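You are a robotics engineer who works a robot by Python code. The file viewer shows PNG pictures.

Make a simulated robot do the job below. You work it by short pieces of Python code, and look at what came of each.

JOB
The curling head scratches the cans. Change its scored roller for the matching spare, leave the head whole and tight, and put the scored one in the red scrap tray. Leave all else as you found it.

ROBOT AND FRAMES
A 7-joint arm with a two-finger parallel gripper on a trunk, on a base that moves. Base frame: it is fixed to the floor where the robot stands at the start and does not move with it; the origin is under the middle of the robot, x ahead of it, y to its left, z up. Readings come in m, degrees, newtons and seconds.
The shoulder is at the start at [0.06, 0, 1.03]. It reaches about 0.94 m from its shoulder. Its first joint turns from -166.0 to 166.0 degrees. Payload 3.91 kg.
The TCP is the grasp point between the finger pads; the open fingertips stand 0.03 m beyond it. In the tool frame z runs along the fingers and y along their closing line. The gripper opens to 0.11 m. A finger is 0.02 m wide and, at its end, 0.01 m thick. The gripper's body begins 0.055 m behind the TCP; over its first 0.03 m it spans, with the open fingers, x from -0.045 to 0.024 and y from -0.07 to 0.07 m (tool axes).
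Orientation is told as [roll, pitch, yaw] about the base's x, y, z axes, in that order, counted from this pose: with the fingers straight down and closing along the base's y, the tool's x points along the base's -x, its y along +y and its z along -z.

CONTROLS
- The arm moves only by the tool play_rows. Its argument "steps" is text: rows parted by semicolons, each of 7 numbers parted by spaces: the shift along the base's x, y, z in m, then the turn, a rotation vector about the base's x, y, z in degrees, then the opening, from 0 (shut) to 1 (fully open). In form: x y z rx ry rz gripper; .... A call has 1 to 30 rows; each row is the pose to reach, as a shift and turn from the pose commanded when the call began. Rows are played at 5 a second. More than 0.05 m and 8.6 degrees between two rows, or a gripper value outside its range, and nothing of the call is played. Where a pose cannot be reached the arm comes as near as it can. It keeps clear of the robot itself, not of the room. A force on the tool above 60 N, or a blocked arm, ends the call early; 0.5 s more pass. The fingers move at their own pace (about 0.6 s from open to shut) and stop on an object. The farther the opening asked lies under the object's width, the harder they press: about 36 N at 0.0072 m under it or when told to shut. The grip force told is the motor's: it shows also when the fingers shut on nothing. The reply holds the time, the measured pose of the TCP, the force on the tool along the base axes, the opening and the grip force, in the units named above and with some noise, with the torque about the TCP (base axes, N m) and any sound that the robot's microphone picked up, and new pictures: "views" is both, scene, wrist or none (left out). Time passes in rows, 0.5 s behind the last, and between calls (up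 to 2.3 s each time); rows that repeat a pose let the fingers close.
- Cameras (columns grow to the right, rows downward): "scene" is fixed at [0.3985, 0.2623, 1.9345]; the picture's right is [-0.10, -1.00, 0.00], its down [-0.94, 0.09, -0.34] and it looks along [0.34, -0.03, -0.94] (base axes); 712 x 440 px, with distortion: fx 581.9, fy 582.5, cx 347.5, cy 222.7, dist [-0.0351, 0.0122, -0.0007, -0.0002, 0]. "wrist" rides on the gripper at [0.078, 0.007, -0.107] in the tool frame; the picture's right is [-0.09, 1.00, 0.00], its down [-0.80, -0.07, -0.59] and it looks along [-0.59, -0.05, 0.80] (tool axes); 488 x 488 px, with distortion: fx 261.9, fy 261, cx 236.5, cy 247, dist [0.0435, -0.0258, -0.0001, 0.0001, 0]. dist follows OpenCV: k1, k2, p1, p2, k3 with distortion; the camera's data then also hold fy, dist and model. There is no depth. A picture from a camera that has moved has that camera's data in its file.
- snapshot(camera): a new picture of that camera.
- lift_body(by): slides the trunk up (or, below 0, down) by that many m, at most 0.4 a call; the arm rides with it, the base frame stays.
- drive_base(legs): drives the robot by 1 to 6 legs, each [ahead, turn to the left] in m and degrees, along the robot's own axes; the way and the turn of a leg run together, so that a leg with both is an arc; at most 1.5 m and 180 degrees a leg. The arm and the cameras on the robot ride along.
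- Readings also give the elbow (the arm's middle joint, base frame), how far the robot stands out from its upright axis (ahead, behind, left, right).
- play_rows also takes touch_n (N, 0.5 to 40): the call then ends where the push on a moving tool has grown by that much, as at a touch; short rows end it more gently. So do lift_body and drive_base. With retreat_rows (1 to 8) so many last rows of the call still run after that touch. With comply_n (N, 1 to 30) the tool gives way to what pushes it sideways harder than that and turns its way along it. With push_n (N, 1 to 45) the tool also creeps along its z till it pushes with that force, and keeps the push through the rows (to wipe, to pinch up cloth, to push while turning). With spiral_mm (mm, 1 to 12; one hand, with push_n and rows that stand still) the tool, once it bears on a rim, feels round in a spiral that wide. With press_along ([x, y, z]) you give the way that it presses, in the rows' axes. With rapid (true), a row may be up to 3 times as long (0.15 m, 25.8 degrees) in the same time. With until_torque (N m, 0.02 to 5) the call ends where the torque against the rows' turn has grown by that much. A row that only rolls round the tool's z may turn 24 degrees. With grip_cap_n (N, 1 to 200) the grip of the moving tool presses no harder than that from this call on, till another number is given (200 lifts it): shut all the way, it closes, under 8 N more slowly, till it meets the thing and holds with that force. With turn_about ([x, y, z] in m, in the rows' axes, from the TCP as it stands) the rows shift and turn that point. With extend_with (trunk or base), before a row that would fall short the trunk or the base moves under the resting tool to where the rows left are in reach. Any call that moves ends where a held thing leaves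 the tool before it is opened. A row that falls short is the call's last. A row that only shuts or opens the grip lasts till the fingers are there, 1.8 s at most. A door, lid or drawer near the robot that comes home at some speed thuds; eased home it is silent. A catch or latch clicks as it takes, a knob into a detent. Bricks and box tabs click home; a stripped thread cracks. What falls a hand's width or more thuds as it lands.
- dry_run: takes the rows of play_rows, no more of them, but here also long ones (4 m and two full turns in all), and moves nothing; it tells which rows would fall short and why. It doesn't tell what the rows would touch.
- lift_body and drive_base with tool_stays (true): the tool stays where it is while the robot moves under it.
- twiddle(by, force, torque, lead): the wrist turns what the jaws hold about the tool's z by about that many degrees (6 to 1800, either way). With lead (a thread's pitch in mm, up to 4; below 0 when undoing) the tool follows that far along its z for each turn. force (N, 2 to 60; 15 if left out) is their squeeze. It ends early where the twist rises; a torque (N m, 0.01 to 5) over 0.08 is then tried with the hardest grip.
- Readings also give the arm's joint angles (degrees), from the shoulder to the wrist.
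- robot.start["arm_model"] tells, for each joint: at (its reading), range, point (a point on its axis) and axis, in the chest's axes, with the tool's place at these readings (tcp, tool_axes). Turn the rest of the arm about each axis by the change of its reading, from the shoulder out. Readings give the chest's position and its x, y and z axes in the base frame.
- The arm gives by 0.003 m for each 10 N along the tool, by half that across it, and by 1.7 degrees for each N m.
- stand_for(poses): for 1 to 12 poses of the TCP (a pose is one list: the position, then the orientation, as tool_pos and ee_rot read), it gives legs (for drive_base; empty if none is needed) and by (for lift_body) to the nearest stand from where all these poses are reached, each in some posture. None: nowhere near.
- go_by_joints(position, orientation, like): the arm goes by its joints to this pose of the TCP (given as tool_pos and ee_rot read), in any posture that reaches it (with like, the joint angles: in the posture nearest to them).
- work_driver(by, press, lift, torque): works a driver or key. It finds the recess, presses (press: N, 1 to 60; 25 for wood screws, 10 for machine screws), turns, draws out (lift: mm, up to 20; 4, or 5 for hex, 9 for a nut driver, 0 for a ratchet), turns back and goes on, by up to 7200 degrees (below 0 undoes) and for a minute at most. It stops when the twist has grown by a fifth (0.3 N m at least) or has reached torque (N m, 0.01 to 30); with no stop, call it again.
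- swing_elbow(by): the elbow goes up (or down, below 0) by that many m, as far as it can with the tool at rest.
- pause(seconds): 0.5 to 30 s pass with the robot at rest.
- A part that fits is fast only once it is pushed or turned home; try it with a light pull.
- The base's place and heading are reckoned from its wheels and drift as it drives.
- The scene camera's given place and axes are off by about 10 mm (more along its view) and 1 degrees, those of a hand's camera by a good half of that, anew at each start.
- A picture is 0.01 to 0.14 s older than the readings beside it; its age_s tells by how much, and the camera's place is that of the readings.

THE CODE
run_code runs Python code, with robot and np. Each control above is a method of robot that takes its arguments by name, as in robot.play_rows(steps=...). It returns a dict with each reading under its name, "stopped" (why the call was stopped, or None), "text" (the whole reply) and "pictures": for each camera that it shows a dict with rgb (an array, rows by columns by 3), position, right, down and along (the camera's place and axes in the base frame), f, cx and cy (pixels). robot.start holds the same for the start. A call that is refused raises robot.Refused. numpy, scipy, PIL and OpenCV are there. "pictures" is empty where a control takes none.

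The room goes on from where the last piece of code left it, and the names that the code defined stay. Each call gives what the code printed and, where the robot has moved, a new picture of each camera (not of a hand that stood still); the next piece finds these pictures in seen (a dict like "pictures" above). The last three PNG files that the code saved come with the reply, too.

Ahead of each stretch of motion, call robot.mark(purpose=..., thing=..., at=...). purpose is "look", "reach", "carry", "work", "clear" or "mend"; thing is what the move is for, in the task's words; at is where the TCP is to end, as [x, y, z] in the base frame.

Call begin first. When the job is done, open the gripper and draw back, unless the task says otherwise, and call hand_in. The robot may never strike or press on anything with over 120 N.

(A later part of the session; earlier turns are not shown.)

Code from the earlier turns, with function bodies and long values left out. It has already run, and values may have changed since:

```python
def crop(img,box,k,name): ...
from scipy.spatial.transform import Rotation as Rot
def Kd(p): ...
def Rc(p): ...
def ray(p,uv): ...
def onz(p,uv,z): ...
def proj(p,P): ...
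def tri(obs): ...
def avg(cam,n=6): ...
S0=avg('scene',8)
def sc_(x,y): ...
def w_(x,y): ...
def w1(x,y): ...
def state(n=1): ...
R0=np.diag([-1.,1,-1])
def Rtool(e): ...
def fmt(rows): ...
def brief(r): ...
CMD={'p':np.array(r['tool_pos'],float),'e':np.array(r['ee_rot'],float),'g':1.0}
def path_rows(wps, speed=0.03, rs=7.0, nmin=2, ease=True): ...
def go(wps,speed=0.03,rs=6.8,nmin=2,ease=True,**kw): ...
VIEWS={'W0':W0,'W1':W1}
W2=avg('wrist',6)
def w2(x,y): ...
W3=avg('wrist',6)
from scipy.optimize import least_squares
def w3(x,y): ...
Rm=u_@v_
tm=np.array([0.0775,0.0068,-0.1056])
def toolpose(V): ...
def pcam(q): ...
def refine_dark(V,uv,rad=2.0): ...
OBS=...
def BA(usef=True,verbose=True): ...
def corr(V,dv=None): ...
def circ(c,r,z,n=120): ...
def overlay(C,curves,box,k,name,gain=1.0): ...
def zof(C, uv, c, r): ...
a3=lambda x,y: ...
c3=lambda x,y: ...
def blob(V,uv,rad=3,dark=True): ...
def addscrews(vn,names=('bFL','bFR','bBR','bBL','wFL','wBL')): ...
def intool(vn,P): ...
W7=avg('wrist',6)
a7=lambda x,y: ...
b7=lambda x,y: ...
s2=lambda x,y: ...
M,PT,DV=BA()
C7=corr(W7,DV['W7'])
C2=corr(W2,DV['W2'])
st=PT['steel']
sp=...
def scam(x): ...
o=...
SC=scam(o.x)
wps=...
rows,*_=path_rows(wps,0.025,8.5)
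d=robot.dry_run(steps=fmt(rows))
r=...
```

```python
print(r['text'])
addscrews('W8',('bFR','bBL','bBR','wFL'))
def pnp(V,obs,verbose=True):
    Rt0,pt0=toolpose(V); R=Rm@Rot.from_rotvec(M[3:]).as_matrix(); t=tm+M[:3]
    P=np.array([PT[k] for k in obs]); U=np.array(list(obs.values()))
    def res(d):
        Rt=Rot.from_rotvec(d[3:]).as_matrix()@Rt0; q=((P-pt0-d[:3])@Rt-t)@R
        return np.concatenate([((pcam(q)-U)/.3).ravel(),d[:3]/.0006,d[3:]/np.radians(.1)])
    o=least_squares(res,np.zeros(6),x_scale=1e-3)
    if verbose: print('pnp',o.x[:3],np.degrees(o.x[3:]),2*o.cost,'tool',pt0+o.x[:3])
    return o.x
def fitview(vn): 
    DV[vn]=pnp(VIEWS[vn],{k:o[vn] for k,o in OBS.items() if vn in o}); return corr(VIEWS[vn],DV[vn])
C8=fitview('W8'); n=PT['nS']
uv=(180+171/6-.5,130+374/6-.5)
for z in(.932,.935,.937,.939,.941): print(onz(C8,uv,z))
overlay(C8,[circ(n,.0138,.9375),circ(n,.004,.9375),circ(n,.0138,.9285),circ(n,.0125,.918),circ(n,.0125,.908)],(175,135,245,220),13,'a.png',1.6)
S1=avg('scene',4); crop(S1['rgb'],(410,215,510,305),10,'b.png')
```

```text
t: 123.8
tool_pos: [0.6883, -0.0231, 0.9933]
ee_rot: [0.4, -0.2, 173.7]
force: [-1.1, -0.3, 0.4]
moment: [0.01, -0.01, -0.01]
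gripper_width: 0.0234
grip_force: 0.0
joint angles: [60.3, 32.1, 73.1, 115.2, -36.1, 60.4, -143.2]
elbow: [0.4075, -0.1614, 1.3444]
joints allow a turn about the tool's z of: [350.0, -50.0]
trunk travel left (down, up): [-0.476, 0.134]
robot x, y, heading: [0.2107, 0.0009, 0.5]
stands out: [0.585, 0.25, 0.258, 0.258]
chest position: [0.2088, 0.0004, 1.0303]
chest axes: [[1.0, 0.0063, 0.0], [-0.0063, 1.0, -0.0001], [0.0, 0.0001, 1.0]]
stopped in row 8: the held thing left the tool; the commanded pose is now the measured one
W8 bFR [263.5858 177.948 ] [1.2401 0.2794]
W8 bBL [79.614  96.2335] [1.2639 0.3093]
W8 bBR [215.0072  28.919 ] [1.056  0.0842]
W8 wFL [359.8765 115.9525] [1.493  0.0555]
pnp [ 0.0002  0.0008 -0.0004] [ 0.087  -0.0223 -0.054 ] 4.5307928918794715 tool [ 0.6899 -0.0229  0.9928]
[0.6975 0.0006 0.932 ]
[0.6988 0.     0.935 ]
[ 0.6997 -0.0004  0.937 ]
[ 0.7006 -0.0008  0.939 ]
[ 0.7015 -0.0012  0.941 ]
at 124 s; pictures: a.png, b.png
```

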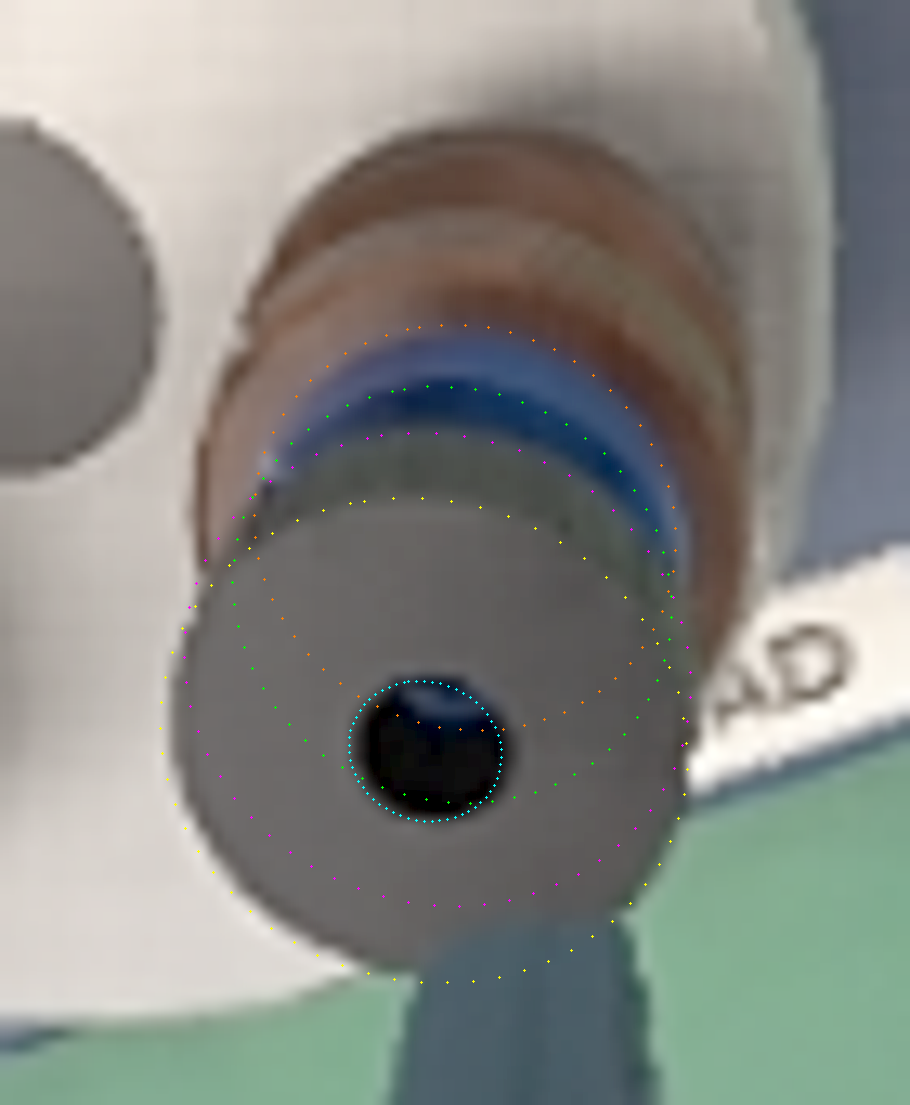

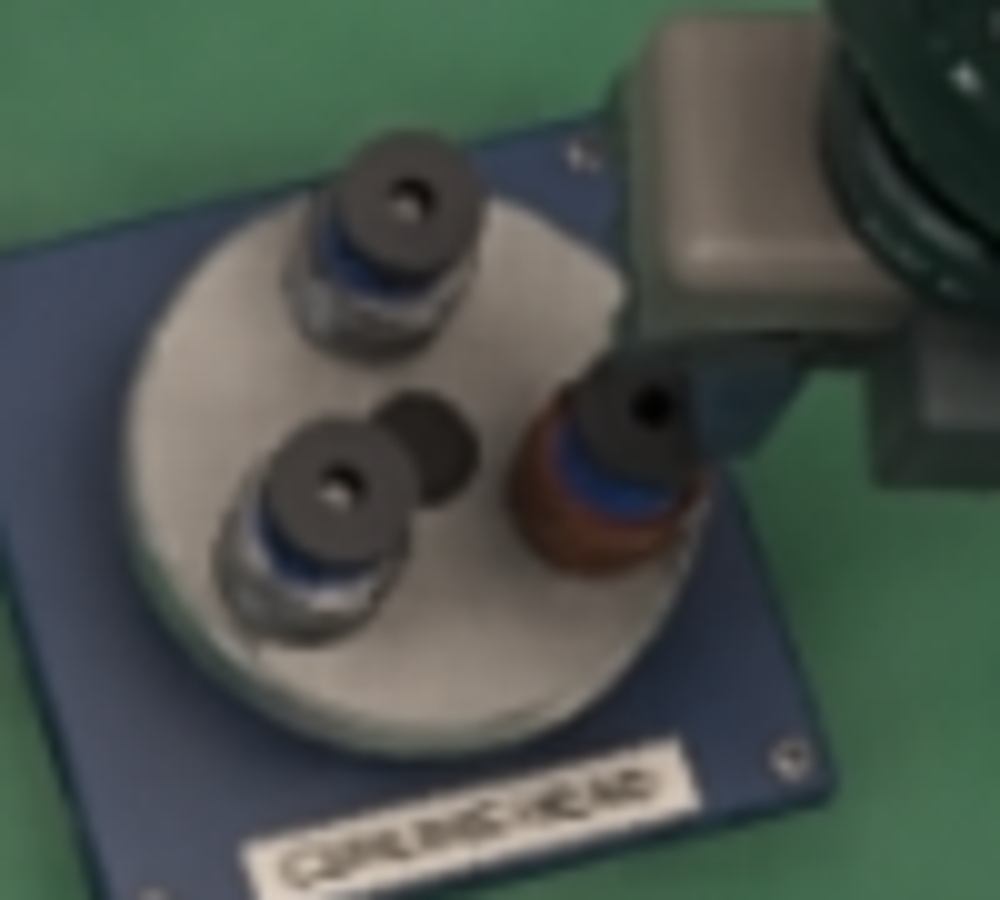

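```python
def truepose(vn):
    Rt,pt=toolpose(VIEWS[vn]); dv=DV.get(vn,np.zeros(6)); Rt=Rot.from_rotvec(dv[3:]).as_matrix()@Rt
    e=Rot.from_matrix(Rt@R0.T).as_euler('xyz',degrees=True); 
    if e[2]<-60: e[2]+=360
    return pt+dv[:3],e
for v in('W4','W5','W6','W7','W8'): print(v,truepose(v))
p8,e8=truepose('W8'); CMD.update(p=p8,e=e8,g=0.0234/.11)
robot.mark(purpose="mend",thing="nut",at=[0.6997,-0.0002,0.9562])
r=go([([0.6985,-0.003,0.980],[0,0,152],0.038),([0.6997,-0.0002,0.970],[0,0,144],0.038),([0.6997,-0.0002,0.9562],[0,0,140],0.038)],0.015,8)
W9=avg('wrist',4); VIEWS['W9']=W9
crop(W9['rgb'],(180,130,320,280),7,'a.png')
addscrews('W9',('bFR','bBR','wFL','wBL')); C9=fitview('W9'); print(truepose('W9'))
print(onz(C9,blob(W9,(245,226),9),.9367))
```

```text
W4 (array([0.6986, 0.0009, 0.9503]), array([ 0.2769,  0.0833, 67.879 ]))
W5 (array([0.6997, 0.0005, 0.9509]), array([ 0.2086,  0.0191, 67.8068]))
W6 (array([0.6999, 0.0001, 0.9538]), array([ 0.1845, -0.0347, 68.7831]))
W7 (array([0.7004, 0.0008, 0.9639]), array([  0.2716,  -0.4293, 209.3575]))
W8 (array([ 0.6899, -0.0229,  0.9928]), array([  0.2631,  -0.3002, 173.7459]))
{'t': 125.7, 'tool_pos': [0.6991, -0.0008, 0.9581], 'ee_rot': [0.4, 0.1, 139.9], 'force': [-0.6, 0.4, 0.9], 'moment': [-0.01, -0.02, 0.02], 'gripper_width': 0.0384, 'grip_force': 0.1, 'stopped': None, 'joint angles': [48.0, 30.3, 59.8, 116.0, -33.4, 53.0, -109.6]}
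W9 bFR [306.72   163.6623] [ 0.2784 -0.2635]
W9 bBR [176.7896  59.5516] [-0.4128 -0.6278]
W9 wFL [386.9818  19.9608] [ 0.8095 -0.8764]
pnp [-0.0002  0.0002 -0.0006] [ 0.0421  0.0208 -0.0116] 2.102957359839455 tool [ 0.6989 -0.0006  0.9565]
(array([ 0.6989, -0.0006,  0.9565]), array([  0.3906,  -0.0415, 139.9148]))
[0.6999 0.     0.9367]
at 126 s; pictures: scene, wrist, a.png
```

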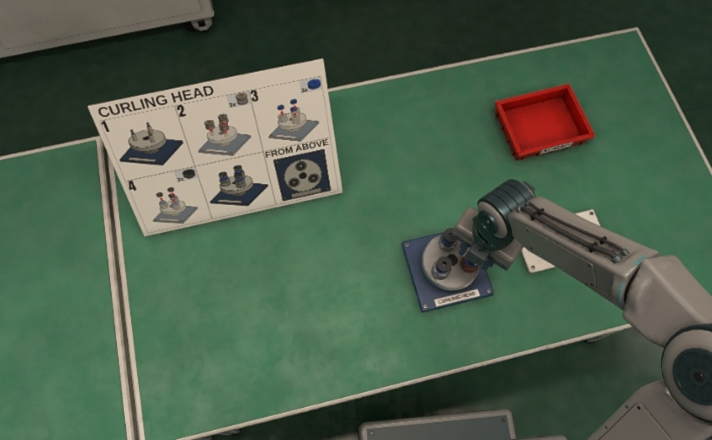

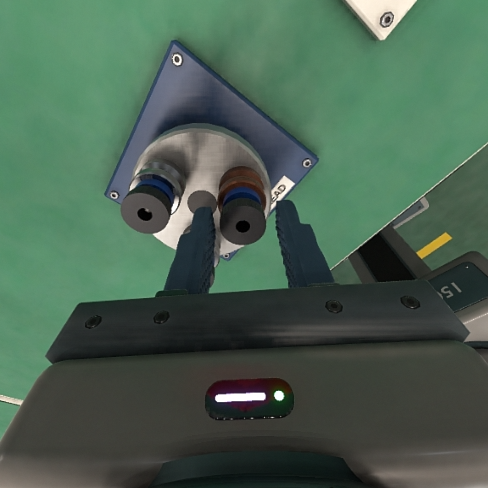

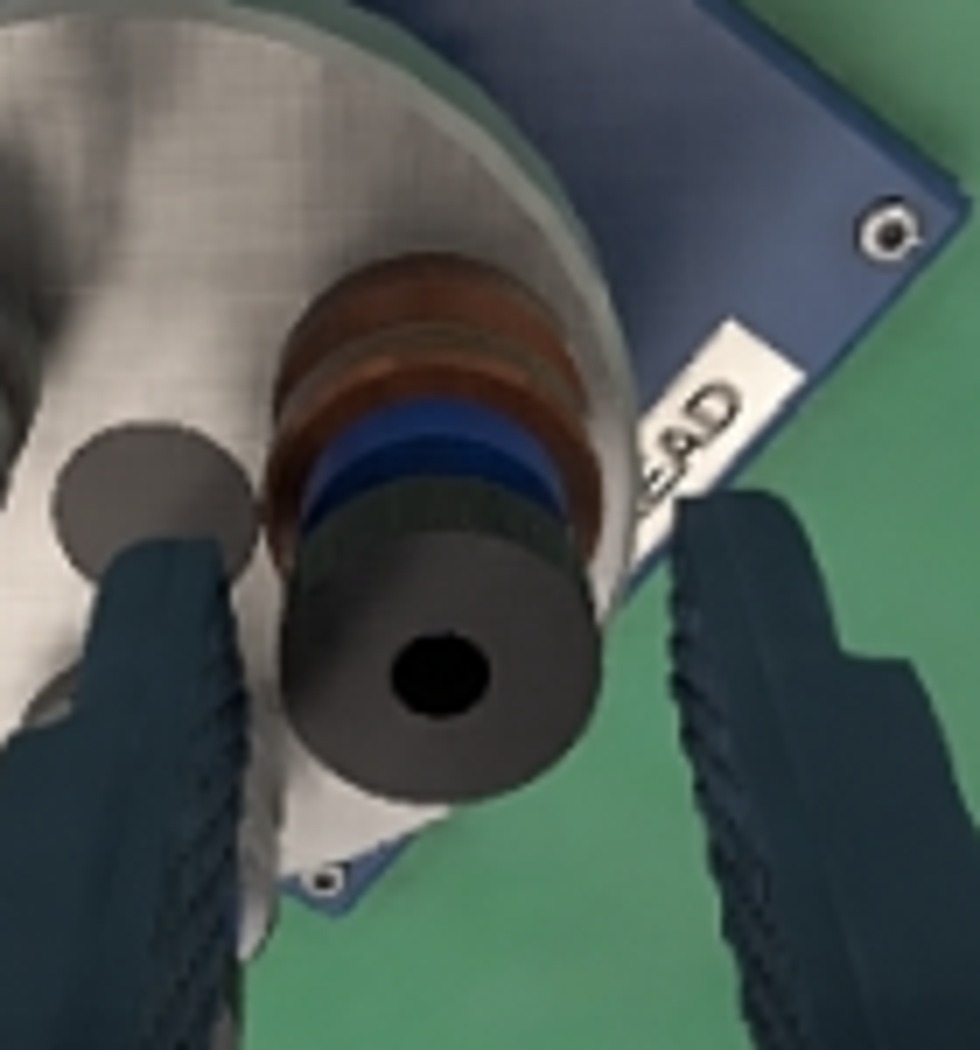

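```python
def nudge_shut(d,cap,g0=None):
    d=list(d)
    rows=[d+[0,0,0,CMD['g'] if g0 is None else g0/.11],d+[0,0,0,0]]
    if np.linalg.norm(d)<0.0004: rows=[[0,0,0,0,0,0,0]]; d=[0,0,0]
    r=robot.play_rows(steps=fmt(rows),grip_cap_n=cap); CMD['p']=CMD['p']+d; CMD['g']=0.; brief(r); return r
robot.mark(purpose="mend",thing="nut",at=[0.6999,0.0,0.972])
r=nudge_shut([0.001,0.0006,0],22,0.034)
W10=avg('wrist',3); VIEWS['W10']=W10
r=go([(CMD['p']+[0,0,0.014],CMD['e'],0)],0.005,touch_n=10)
print(r['text'])
W11=avg('wrist',3); VIEWS['W11']=W11
print(blob(W10,(245,226),9),blob(W11,(245,226),9))
crop(W11['rgb'],(180,130,320,280),7,'a.png')
```

```text
{'t': 126.8, 'tool_pos': [0.6993, -0.0002, 0.9575], 'ee_rot': [0.0, 0.3, 139.8], 'force': [0.4, 1.2, 0.4], 'moment': [0.04, -0.05, 0.0], 'gripper_width': 0.027, 'grip_force': 21.2, 'stopped': None, 'joint angles': [48.1, 30.1, 60.0, 116.1, -33.3, 52.7, -109.7]}
{'t': 127.9, 'tool_pos': [0.7, 0.0009, 0.9583], 'ee_rot': [-0.1, 0.3, 139.9], 'force': [-0.2, 1.5, -0.2], 'moment': [0.05, -0.03, 0.01], 'gripper_width': 0.027, 'grip_force': 20.9, 'stopped': "stopped in row 3: the force on the tool changed by as much as was asked; the commanded pose now lies on the row's line, as far along as the tool got", 'joint angles': [48.3, 30.0, 60.0, 116.2, -33.2, 52.5, -109.8]}
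t: 127.9
tool_pos: [0.7, 0.0009, 0.9583]
ee_rot: [-0.1, 0.3, 139.9]
force: [-0.2, 1.5, -0.2]
moment: [0.05, -0.03, 0.01]
gripper_width: 0.027
grip_force: 20.9
joint angles: [48.3, 30.0, 60.0, 116.2, -33.2, 52.5, -109.8]
elbow: [0.4305, -0.1312, 1.3486]
joints allow a turn about the tool's z of: [360.0, -90.0]
trunk travel left (down, up): [-0.475, 0.135]
robot x, y, heading: [0.2106, 0.0009, 0.5]
stands out: [0.571, 0.25, 0.258, 0.258]
chest position: [0.2089, 0.0005, 1.0303]
chest axes: [[1.0, 0.0062, -0.0001], [-0.0062, 1.0, -0.0002], [0.0001, 0.0002, 1.0]]
stopped in row 3: the force on the tool changed by as much as was asked; the commanded pose now lies on the row's line, as far along as the tool got
(np.float64(244.44612882295814), np.float64(224.82982152485917)) (np.float64(244.40565341583883), np.float64(224.14006785003238))
at 128 s; pictures: scene, wrist, a.png
```

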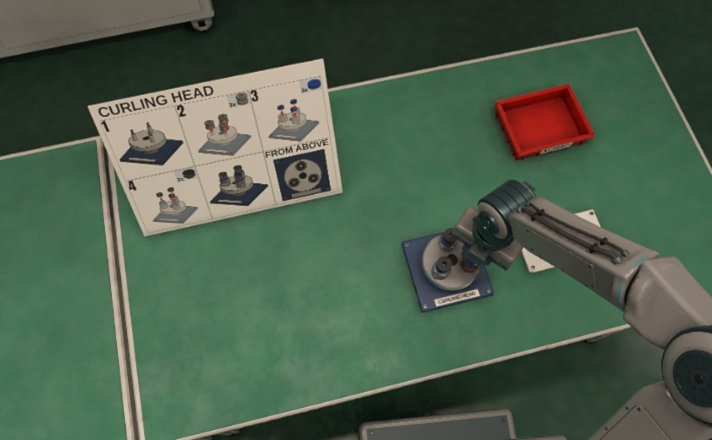

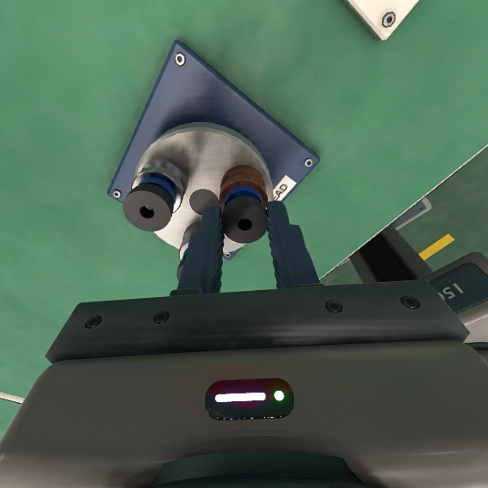

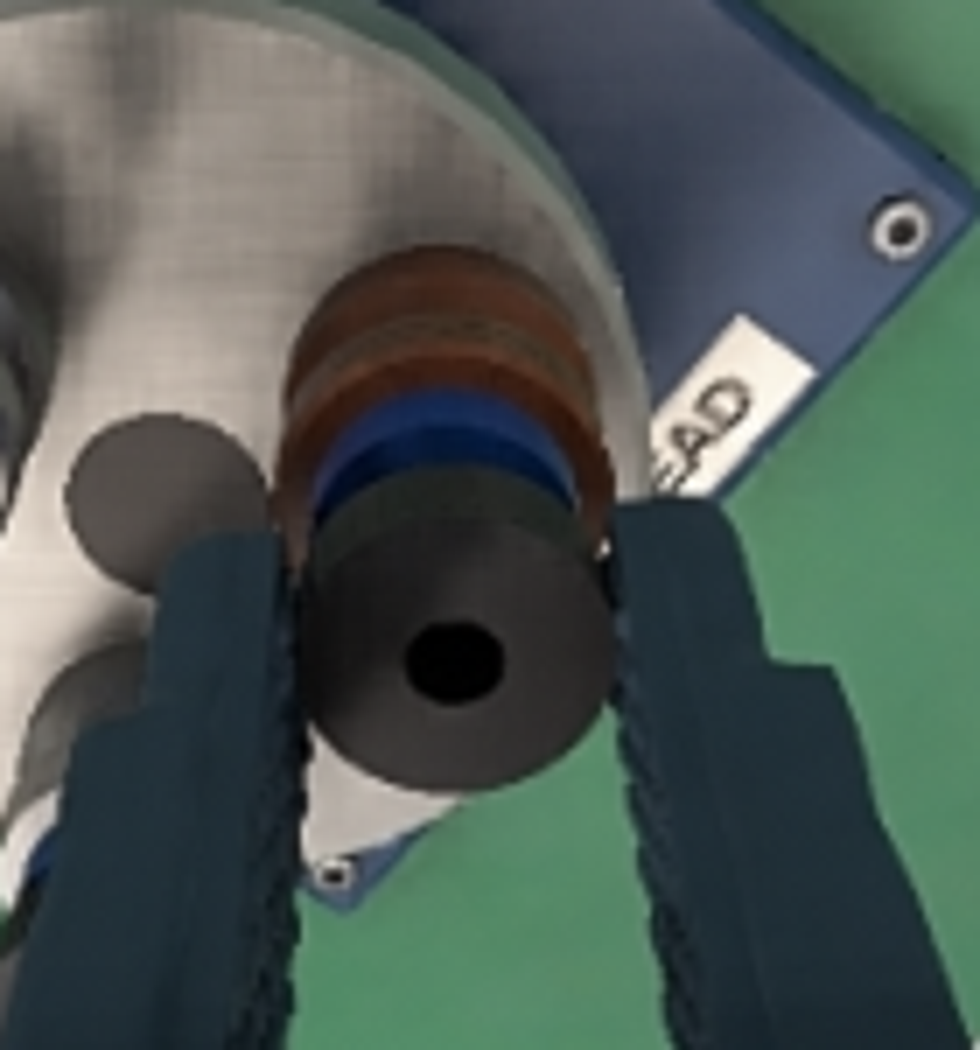

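```python
robot.mark(purpose="mend",thing="nut",at=[0.6999,0.0,0.964])
r=robot.twiddle(by=-400,lead=-1.25,force=20)
print(r['text'])
W12=avg('wrist',3); VIEWS['W12']=W12
print(truepose('W12'),blob(W12,(245,226),9))
crop(W12['rgb'],(180,130,320,280),7,'a.png')
```

```text
t: 143.9
tool_pos: [0.7, 0.0007, 0.9637]
ee_rot: [0.0, 0.3, -149.8]
force: [0.0, 0.2, -0.6]
moment: [-0.01, 0.03, -0.04]
gripper_width: 0.0269
grip_force: 21.3
joint angles: [56.7, 41.8, 76.3, 115.7, -47.1, 61.9, -168.0]
elbow: [0.4407, -0.1962, 1.3076]
trunk travel left (down, up): [-0.476, 0.134]
robot x, y, heading: [0.2106, 0.0009, 0.5]
stands out: [0.589, 0.25, 0.258, 0.278]
chest position: [0.2092, 0.0003, 1.0315]
chest axes: [[1.0, 0.0062, -0.0001], [-0.0062, 1.0, 0.0001], [0.0001, -0.0001, 1.0]]
fingers rolled: -250.0
strokes: 2
stopped: it has come off its thread and is still held
(array([0.6999, 0.0002, 0.9634]), array([ -0.004 ,   0.3044, 210.2977])) (np.float64(244.65911905699386), np.float64(225.73602806474523))
at 144 s; pictures: scene, wrist, a.png
```

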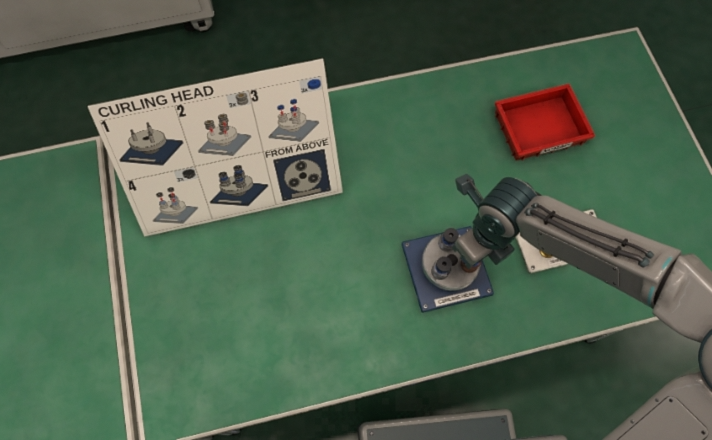

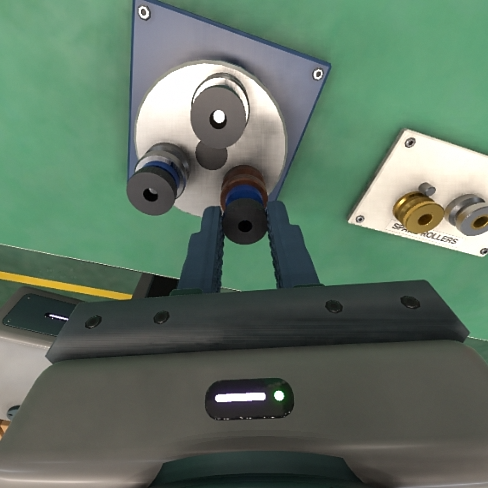

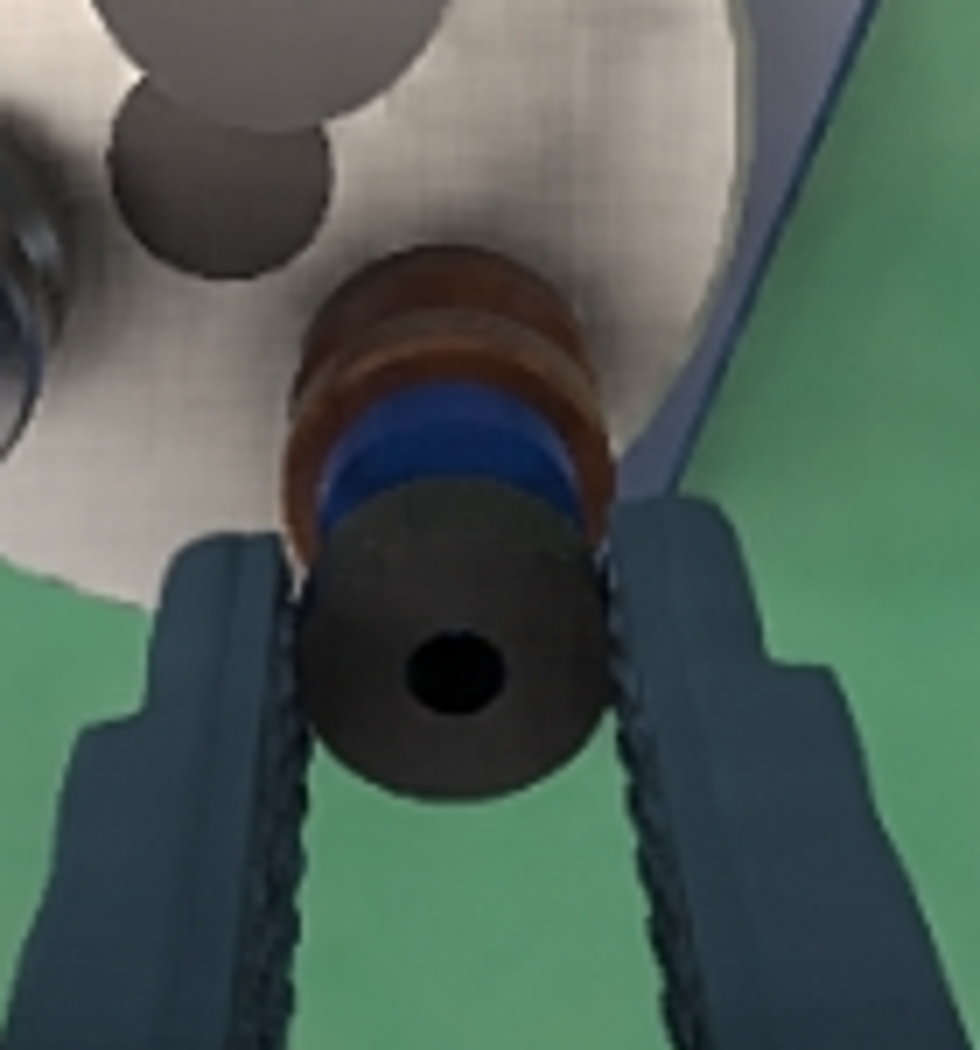

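```python
p,e=truepose('W12'); CMD.update(p=p,e=e,g=0.)
robot.mark(purpose="carry",thing="nut",at=[0.635,-0.105,0.858])
r=go([(p+[0,0,0.016],e,0)],0.008,grip_cap_n=22)
if not r['stopped'] and r['gripper_width']>0.025:
    wps=[([0.690,-0.020,0.992],[0,0,180],0),([0.655,-0.08,0.982],[0,0,132],0),([0.637,-0.103,0.94],[0,0,100],0),([0.635,-0.105,0.868],[0,0,68],0)]
    r=go(wps,0.025,8.5)
W13=avg('wrist',4); VIEWS['W13']=W13; print(truepose('W13'),blob(W13,(245,226),9))
crop(W13['rgb'],(180,130,320,280),6,'a.png')
```

```text
{'t': 145.0, 'tool_pos': [0.7, 0.0011, 0.9813], 'ee_rot': [0.0, 0.3, -149.8], 'force': [0.6, -0.5, -0.1], 'moment': [0.0, 0.01, -0.02], 'gripper_width': 0.0269, 'grip_force': 21.1, 'stopped': None, 'joint angles': [59.0, 44.7, 82.1, 114.7, -49.2, 67.1, -165.9]}
{'t': 149.7, 'tool_pos': [0.6344, -0.1058, 0.868], 'ee_rot': [0.1, 0.1, 68.0], 'force': [0.3, 0.4, -0.7], 'moment': [0.02, 0.02, 0.01], 'gripper_width': 0.0269, 'grip_force': 21.2, 'stopped': None, 'joint angles': [51.0, 29.2, 40.4, 128.6, -35.1, 33.5, -51.7]}
(array([ 0.6341, -0.1059,  0.8684]), array([ 0.1716, -0.0541, 68.1694])) (np.float64(244.67605586281726), np.float64(225.53675623110874))
at 150 s; pictures: scene, wrist, a.png
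```

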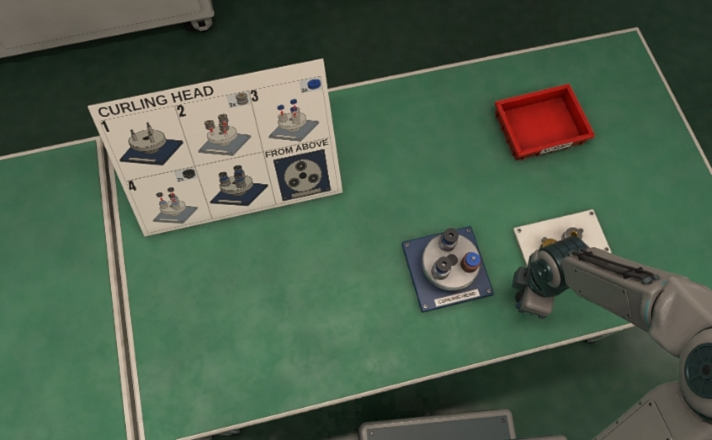

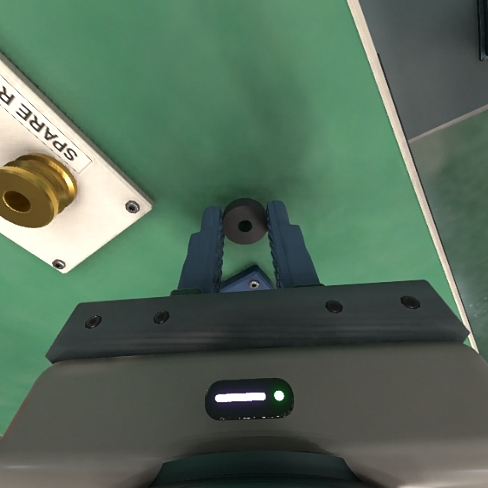

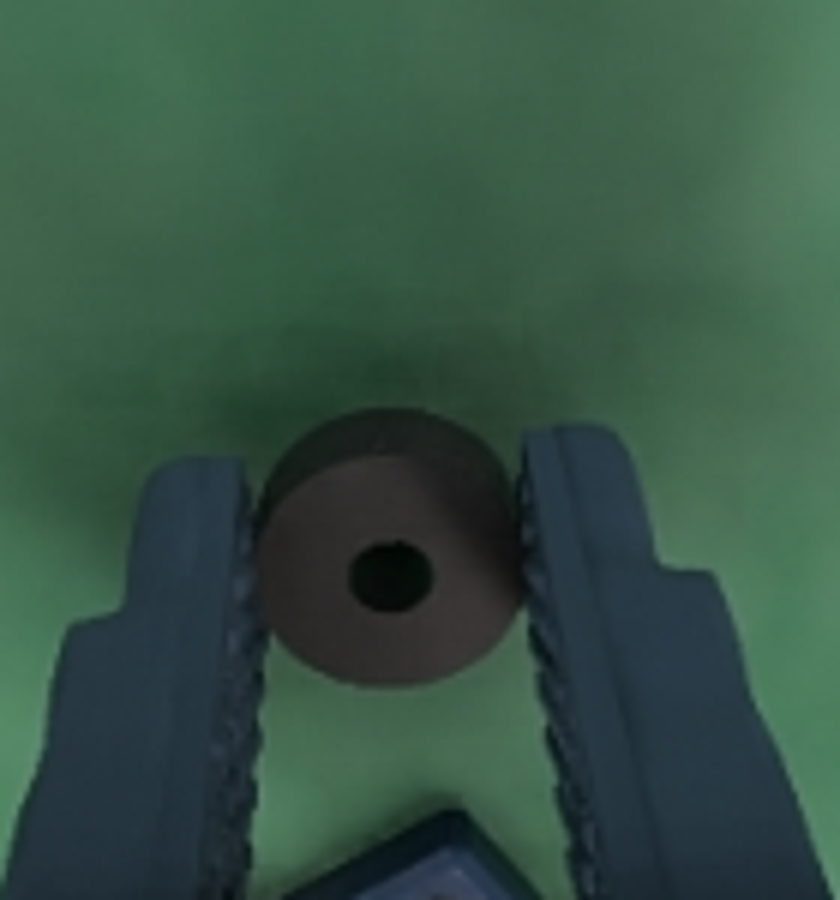

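```python
r=go([(CMD['p']+[0,0,-0.018],CMD['e'],0)],0.003,ease=False,touch_n=3)
W14=avg('wrist',4); VIEWS['W14']=W14; print(truepose('W14'),blob(W14,(245,226),9))
addscrews('W14',('wFL','wBL'));addscrews('W13',('wFL','wBL'))
crop(W14['rgb'],(180,130,320,280),6,'a.png')
```

```text
{'t': 151.7, 'tool_pos': [0.6356, -0.1076, 0.8547], 'ee_rot': [0.2, 0.1, 68.0], 'force': [0.2, 0.7, 0.8], 'moment': [0.01, 0.03, 0.02], 'gripper_width': 0.0269, 'grip_force': 20.7, 'stopped': "stopped in row 7: the force on the tool changed by as much as was asked; the commanded pose now lies on the row's line, as far along as the tool got", 'joint angles': [49.3, 30.8, 38.3, 128.7, -37.0, 31.8, -50.2]}
(array([ 0.6346, -0.1069,  0.8549]), array([ 0.1241,  0.0118, 68.2345])) (np.float64(244.6128557923575), np.float64(225.7403964595932))
W14 wFL [124.6622 223.1274] [ 0.9896 -3.4496]
W14 wBL [ 47.526  281.7151] [ 1.3285 -3.0514]
W13 wFL [129.9913 211.2265] [ 1.1151 -3.2708]
W13 wBL [ 56.4269 268.4011] [ 0.8258 -3.1759]
at 152 s; pictures: scene, wrist, a.png
```

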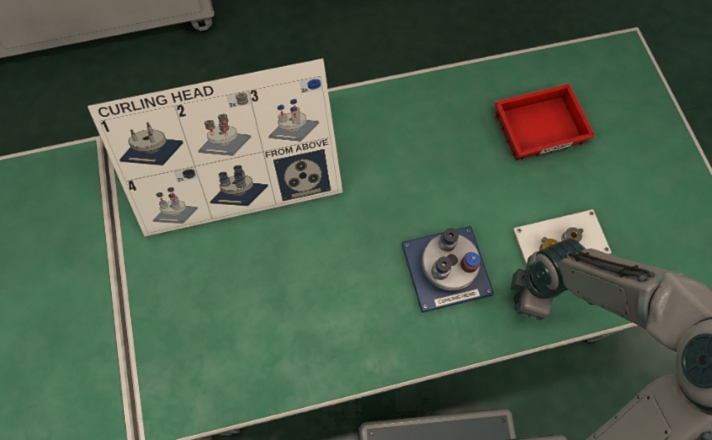

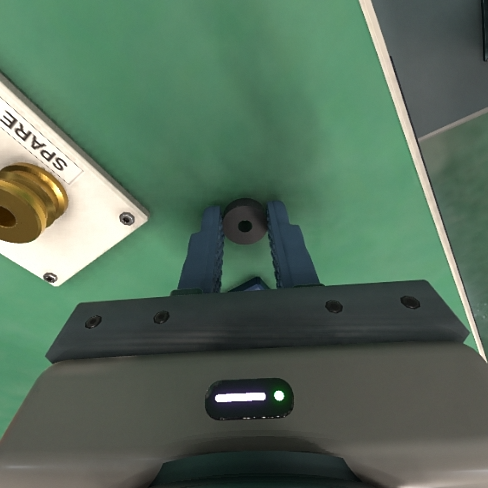

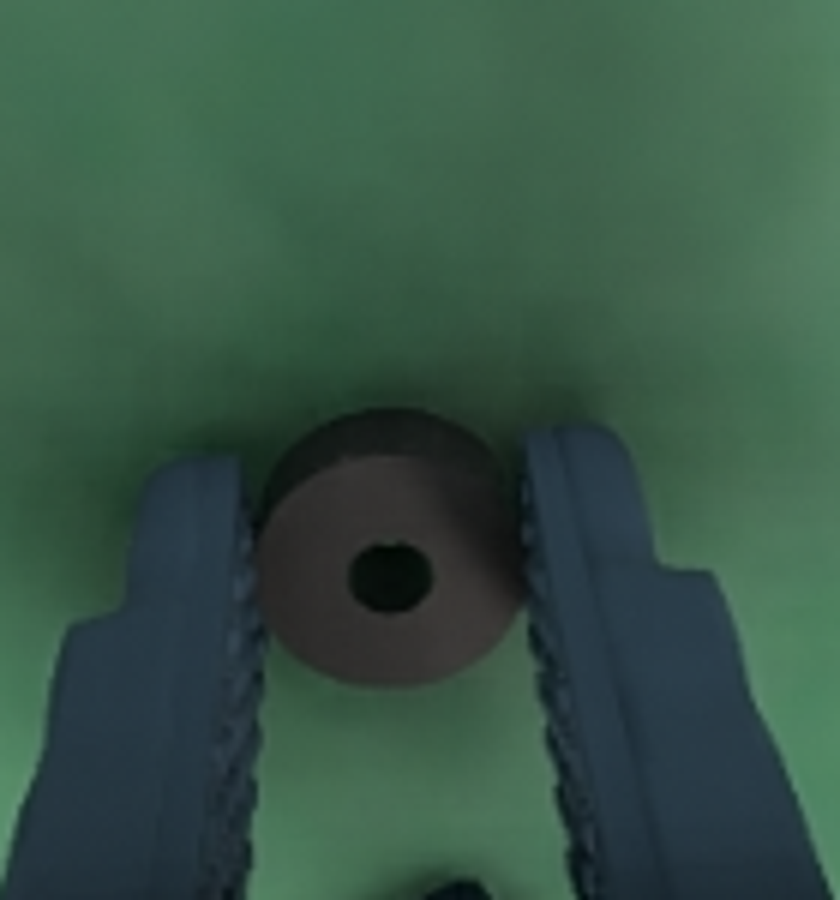

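```python
NUT_TCP=np.array([0.635,-0.1070,0.8548]); CMD['p']=NUT_TCP.copy()
robot.mark(purpose="clear",thing="nut",at=[0.635,-0.107,0.90])
r=robot.play_rows(steps=fmt([[0,0,0,0,0,0,0.038/.11]])); CMD['g']=0.038/.11
W15=avg('wrist',2); print(blob(W15,(245,226),9))
robot.mark(purpose="reach",thing="blue spacer",at=[0.6997,0.0,0.9395])
r=go([([0.635,-0.107,0.90],[0,0,68],0.038),([0.645,-0.09,0.96],[0,0,68],0.038),([0.68,-0.03,0.982],[0,0,68],0.038),([0.697,-0.003,0.975],[0,0,68],0.038),([0.6997,0.0,0.958],[0,0,68],0.038)],0.03)
W16=avg('wrist',5); VIEWS['W16']=W16
addscrews('W16',('bFL','bFR','bBR','wBL'))
addscrews('W9',('bFL',)); addscrews('W12',('bBL','bBR','wBL','wFL'))
M,PT,DV=BA(); n=PT['nS']
C16=corr(W16,DV['W16']); print(truepose('W16'))
overlay(C16,[circ(n,.0125,.918),circ(n,.0125,.908),circ(n,.0165,.908),circ(n,.004,.925)],(195,150,295,260),11,'a.png',1.3)
overlay(C16,[],(195,150,295,260),11,'b.png',1.3)
```

```text
(np.float64(243.1554409923503), np.float64(226.24613279749687))
{'t': 154.8, 'tool_pos': [0.7005, 0.0031, 0.9595], 'ee_rot': [0.2, 0.1, 68.0], 'force': [-0.2, -0.2, 0.0], 'moment': [0.0, 0.01, -0.05], 'gripper_width': 0.038, 'grip_force': 0.2, 'stopped': None, 'joint angles': [40.6, 25.9, 49.8, 115.6, -25.7, 50.2, -44.4]}
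W16 bFL [333.2817 207.9718] [ 1.1587 -0.6038]
W16 bFR [263.1956  86.601 ] [ 1.174 -1.648]
W16 bBR [147.2044 182.3448] [ 0.3584 -0.7972]
W16 wBL [63.9873 54.4125] [-0.3045 -1.5656]
W9 bFL [225.7648 255.9505] [-0.0019 -0.3279]
W12 bBL [142.1997  10.6785] [0.3404 0.8781]
W12 bBR [317.6957  73.1903] [0.491  0.5649]
W12 wBL [410.1591 142.3674] [0.3055 0.1713]
W12 wFL [359.6835 218.9991] [0.2832 0.1052]
cost 68.18857186428241 145 mount [ 0.006  -0.0035 -0.0061] [-0.3926 -0.3117  0.387 ] sd [0.0004 0.0003 0.0011] [0.0862 0.1047 0.1231] finger [0.0097 0.0303]
bFL [0.6367 0.0859 0.8331] [0.0004 0.0004 0.0012]
bFR [ 0.657  -0.0435  0.8332] [0.0002 0.0002 0.0012]
bBR [ 0.7864 -0.0233  0.833 ] [0.0003 0.0003 0.0012]
bBL [0.7659 0.1064 0.8331] [0.0004 0.0005 0.0012]
wFL [ 0.6973 -0.141   0.8305] [0.0004 0.0003 0.0011]
wBL [ 0.7779 -0.1284  0.8305] [0.0004 0.0004 0.0011]
nS [ 0.6995 -0.      0.9313] [0.0002 0.0003 0.0012]
nF [0.7452 0.0367 0.9315] [0.0003 0.0003 0.0011]
nL [0.6904 0.0577 0.9311] [0.0003 0.0003 0.0011]
brass [ 0.7306 -0.1777  0.8553] [0.0005 0.0005 0.0013]
steel [ 0.7506 -0.2283  0.8553] [0.0007 0.0007 0.0013]
peg1 [ 0.7525 -0.1722  0.8408] [0.0005 0.0006 0.0013]
W0 [0.0012 0.0007 0.0005] [ 0.1456 -0.0645 -0.0262]
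W1 [-0.0001  0.0004  0.    ] [ 0.0377 -0.016   0.0698]
W12 [ 0.0002  0.0002 -0.    ] [-0.0131 -0.0116 -0.0124]
W13 [0.0004 0.0002 0.0004] [-0.0022 -0.0416  0.0529]
W14 [0.0003 0.0001 0.0004] [-0.0054 -0.0406 -0.0176]
W16 [ 0.0007  0.0003 -0.0006] [ 0.0536 -0.0481 -0.0242]
W2 [-0.0006 -0.0001  0.0003] [ 0.0132  0.0162 -0.0422]
W3 [ 0.     -0.0006  0.0003] [-0.0339 -0.0014  0.0541]
W4 [-0.0001  0.     -0.    ] [-0.0064  0.0467 -0.0246]
W5 [ 0.0001 -0.0006 -0.0002] [-0.0715  0.0181 -0.052 ]
W6 [-0.0009 -0.0002  0.0002] [-0.0018  0.0831 -0.0246]
W7 [ 0.0002  0.0002 -0.0002] [0.0337 0.0098 0.0296]
W8 [ 0.0001  0.0003 -0.0001] [ 0.0535 -0.0164 -0.0292]
W9 [-0.0003 -0.0001 -0.0003] [0.0297 0.0403 0.0156]
(array([0.7002, 0.0031, 0.9587]), array([ 0.191 ,  0.0428, 68.1202]))
at 155 s; pictures: scene, wrist, a.png, b.png
```

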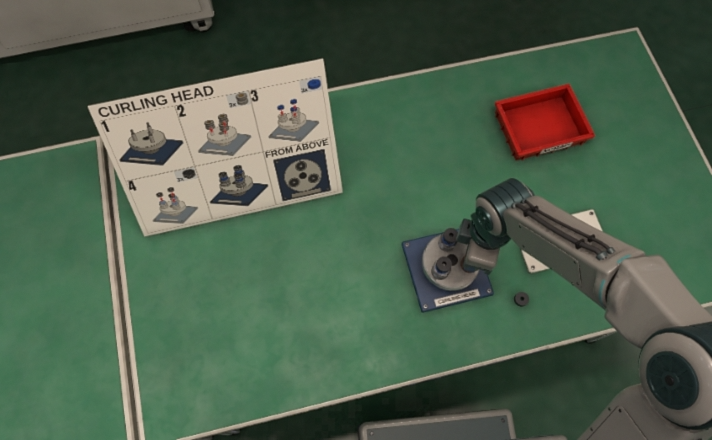

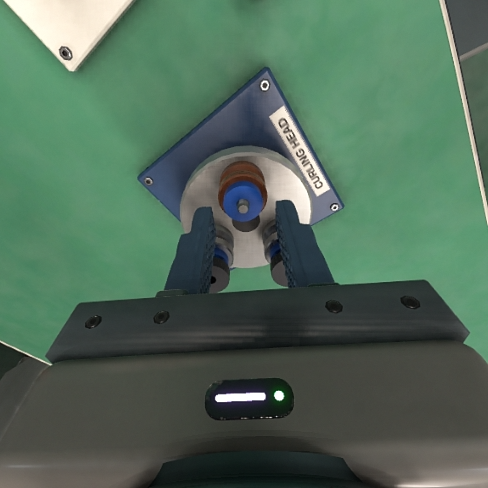

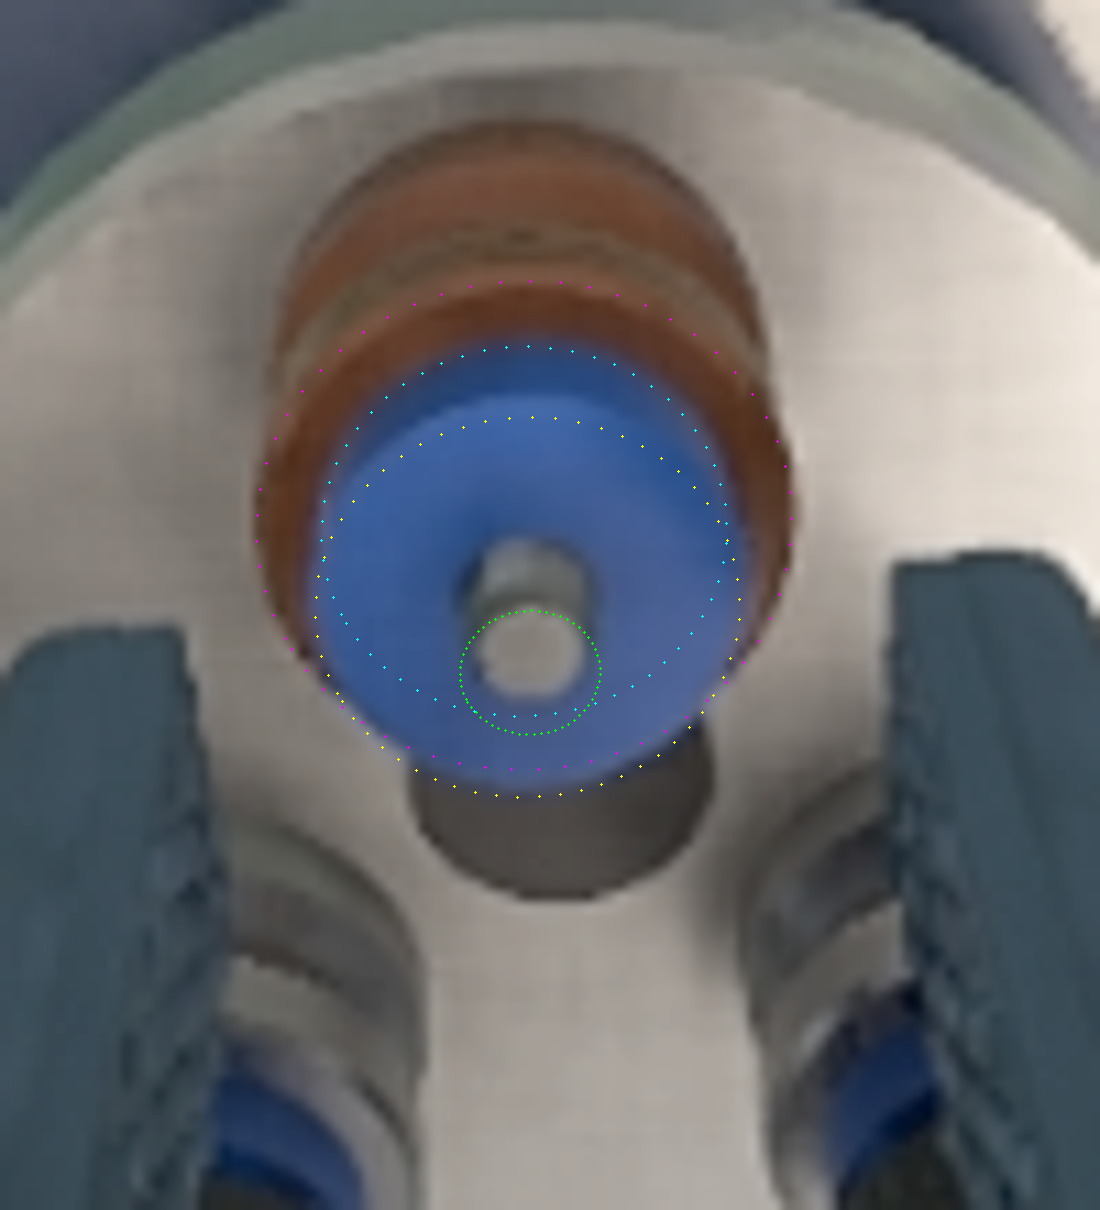

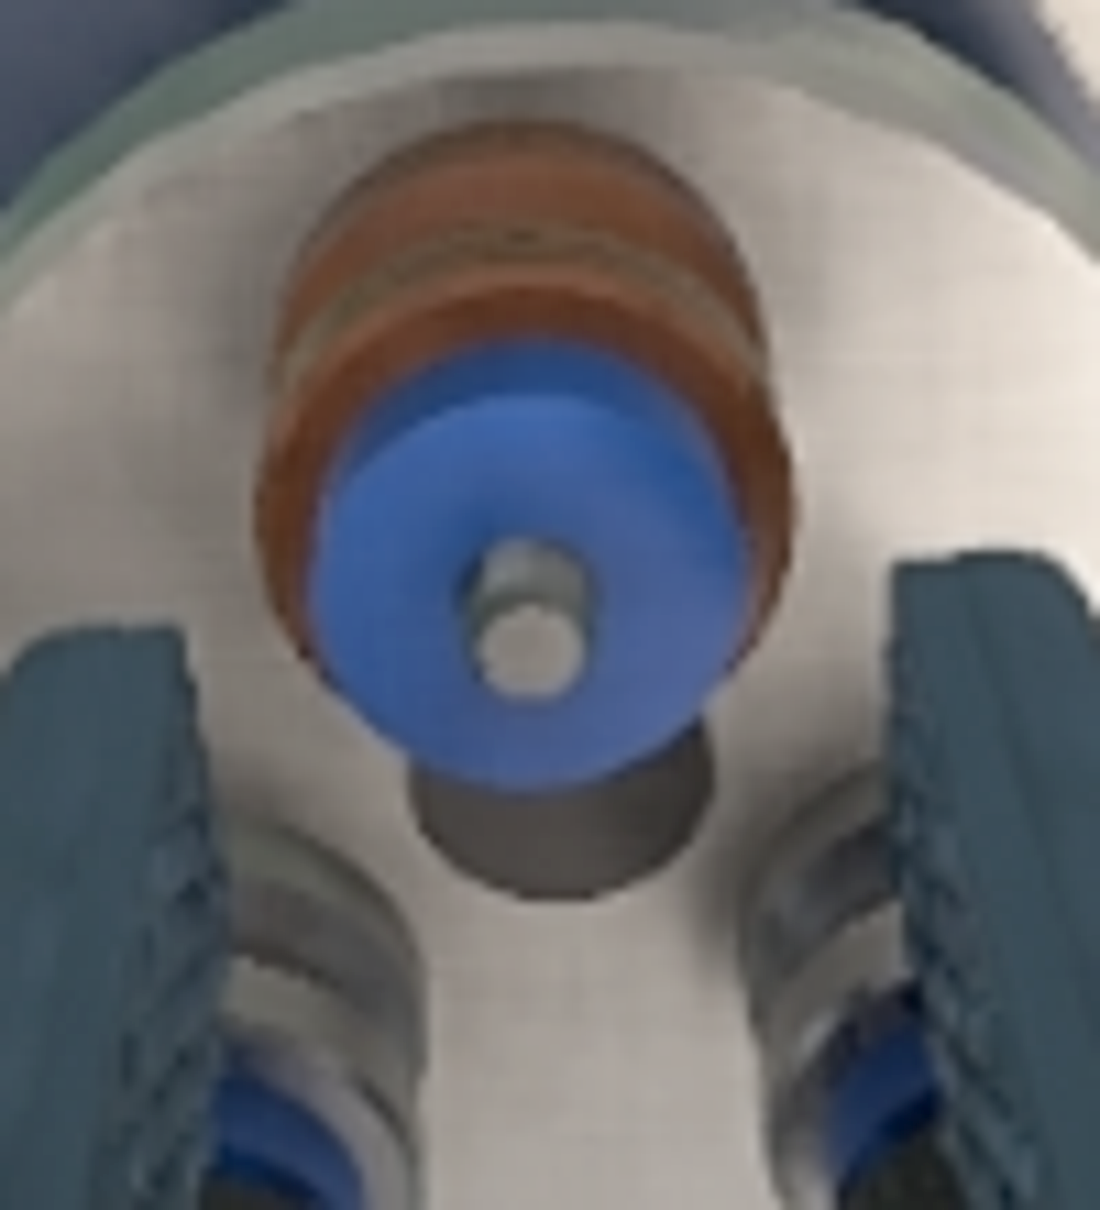

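```python
def look(name,screws=('bFL','bFR','bBR','wBL'),nn=4):
    V=avg('wrist',nn); VIEWS[name]=V
    C=corr(V); ob={}
    for k in screws:
        uv=proj(C,PT[k])[0]
        if 5<uv[0]<483 and 5<uv[1]<283:
            d=np.linalg.norm(PT[k]-C['position']); b=blob(V,uv,max(2,0.003*262/d))
            if np.linalg.norm(np.array(b)-uv)<3.5: ob[k]=b
    DV[name]=pnp(V,ob) if ob else np.zeros(6)
    p,e=truepose(name); print(name,list(ob),'true',p,e,'cmd',CMD['p'],'err',p-CMD['p'])
    return corr(V,DV[name]),p,e
def to_true(target,p_true): return CMD['p']+(np.array(target)-p_true)
p,e=truepose('W16')
t=to_true([0.6995,0.0,0.9397],p)
r=go([([t[0],t[1],t[2]+0.01],[0,0,68],0.038),(t,[0,0,68],0.034)],0.008)
C17,p,e=look('W17')
overlay(C17,[circ(n,.013,.9162),circ(n,.013,.908),circ(n,.0165,.908),circ(n,.003,.922)],(195,160,295,270),10,'a.png',1.3)
```

```text
{'t': 156.5, 'tool_pos': [0.6998, -0.0005, 0.9378], 'ee_rot': [0.2, 0.1, 68.0], 'force': [1.0, 0.7, 0.2], 'moment': [-0.01, -0.04, 0.01], 'gripper_width': 0.0341, 'grip_force': 0.1, 'stopped': None, 'joint angles': [39.6, 27.5, 48.0, 116.8, -27.6, 47.7, -43.3]}
pnp [-0.0004 -0.0005 -0.0006] [ 0.0052  0.0372 -0.0757] 4.6431415499081075 tool [ 0.6989 -0.0009  0.9401]
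W17 ['bFL', 'bFR', 'bBR', 'wBL'] true [ 0.6989 -0.0009  0.9401] [ 0.28   -0.0136 68.105 ] cmd [ 0.699  -0.0031  0.939 ] err [-0.0001  0.0021  0.0011]
at 156 s; pictures: scene, wrist, a.png
```

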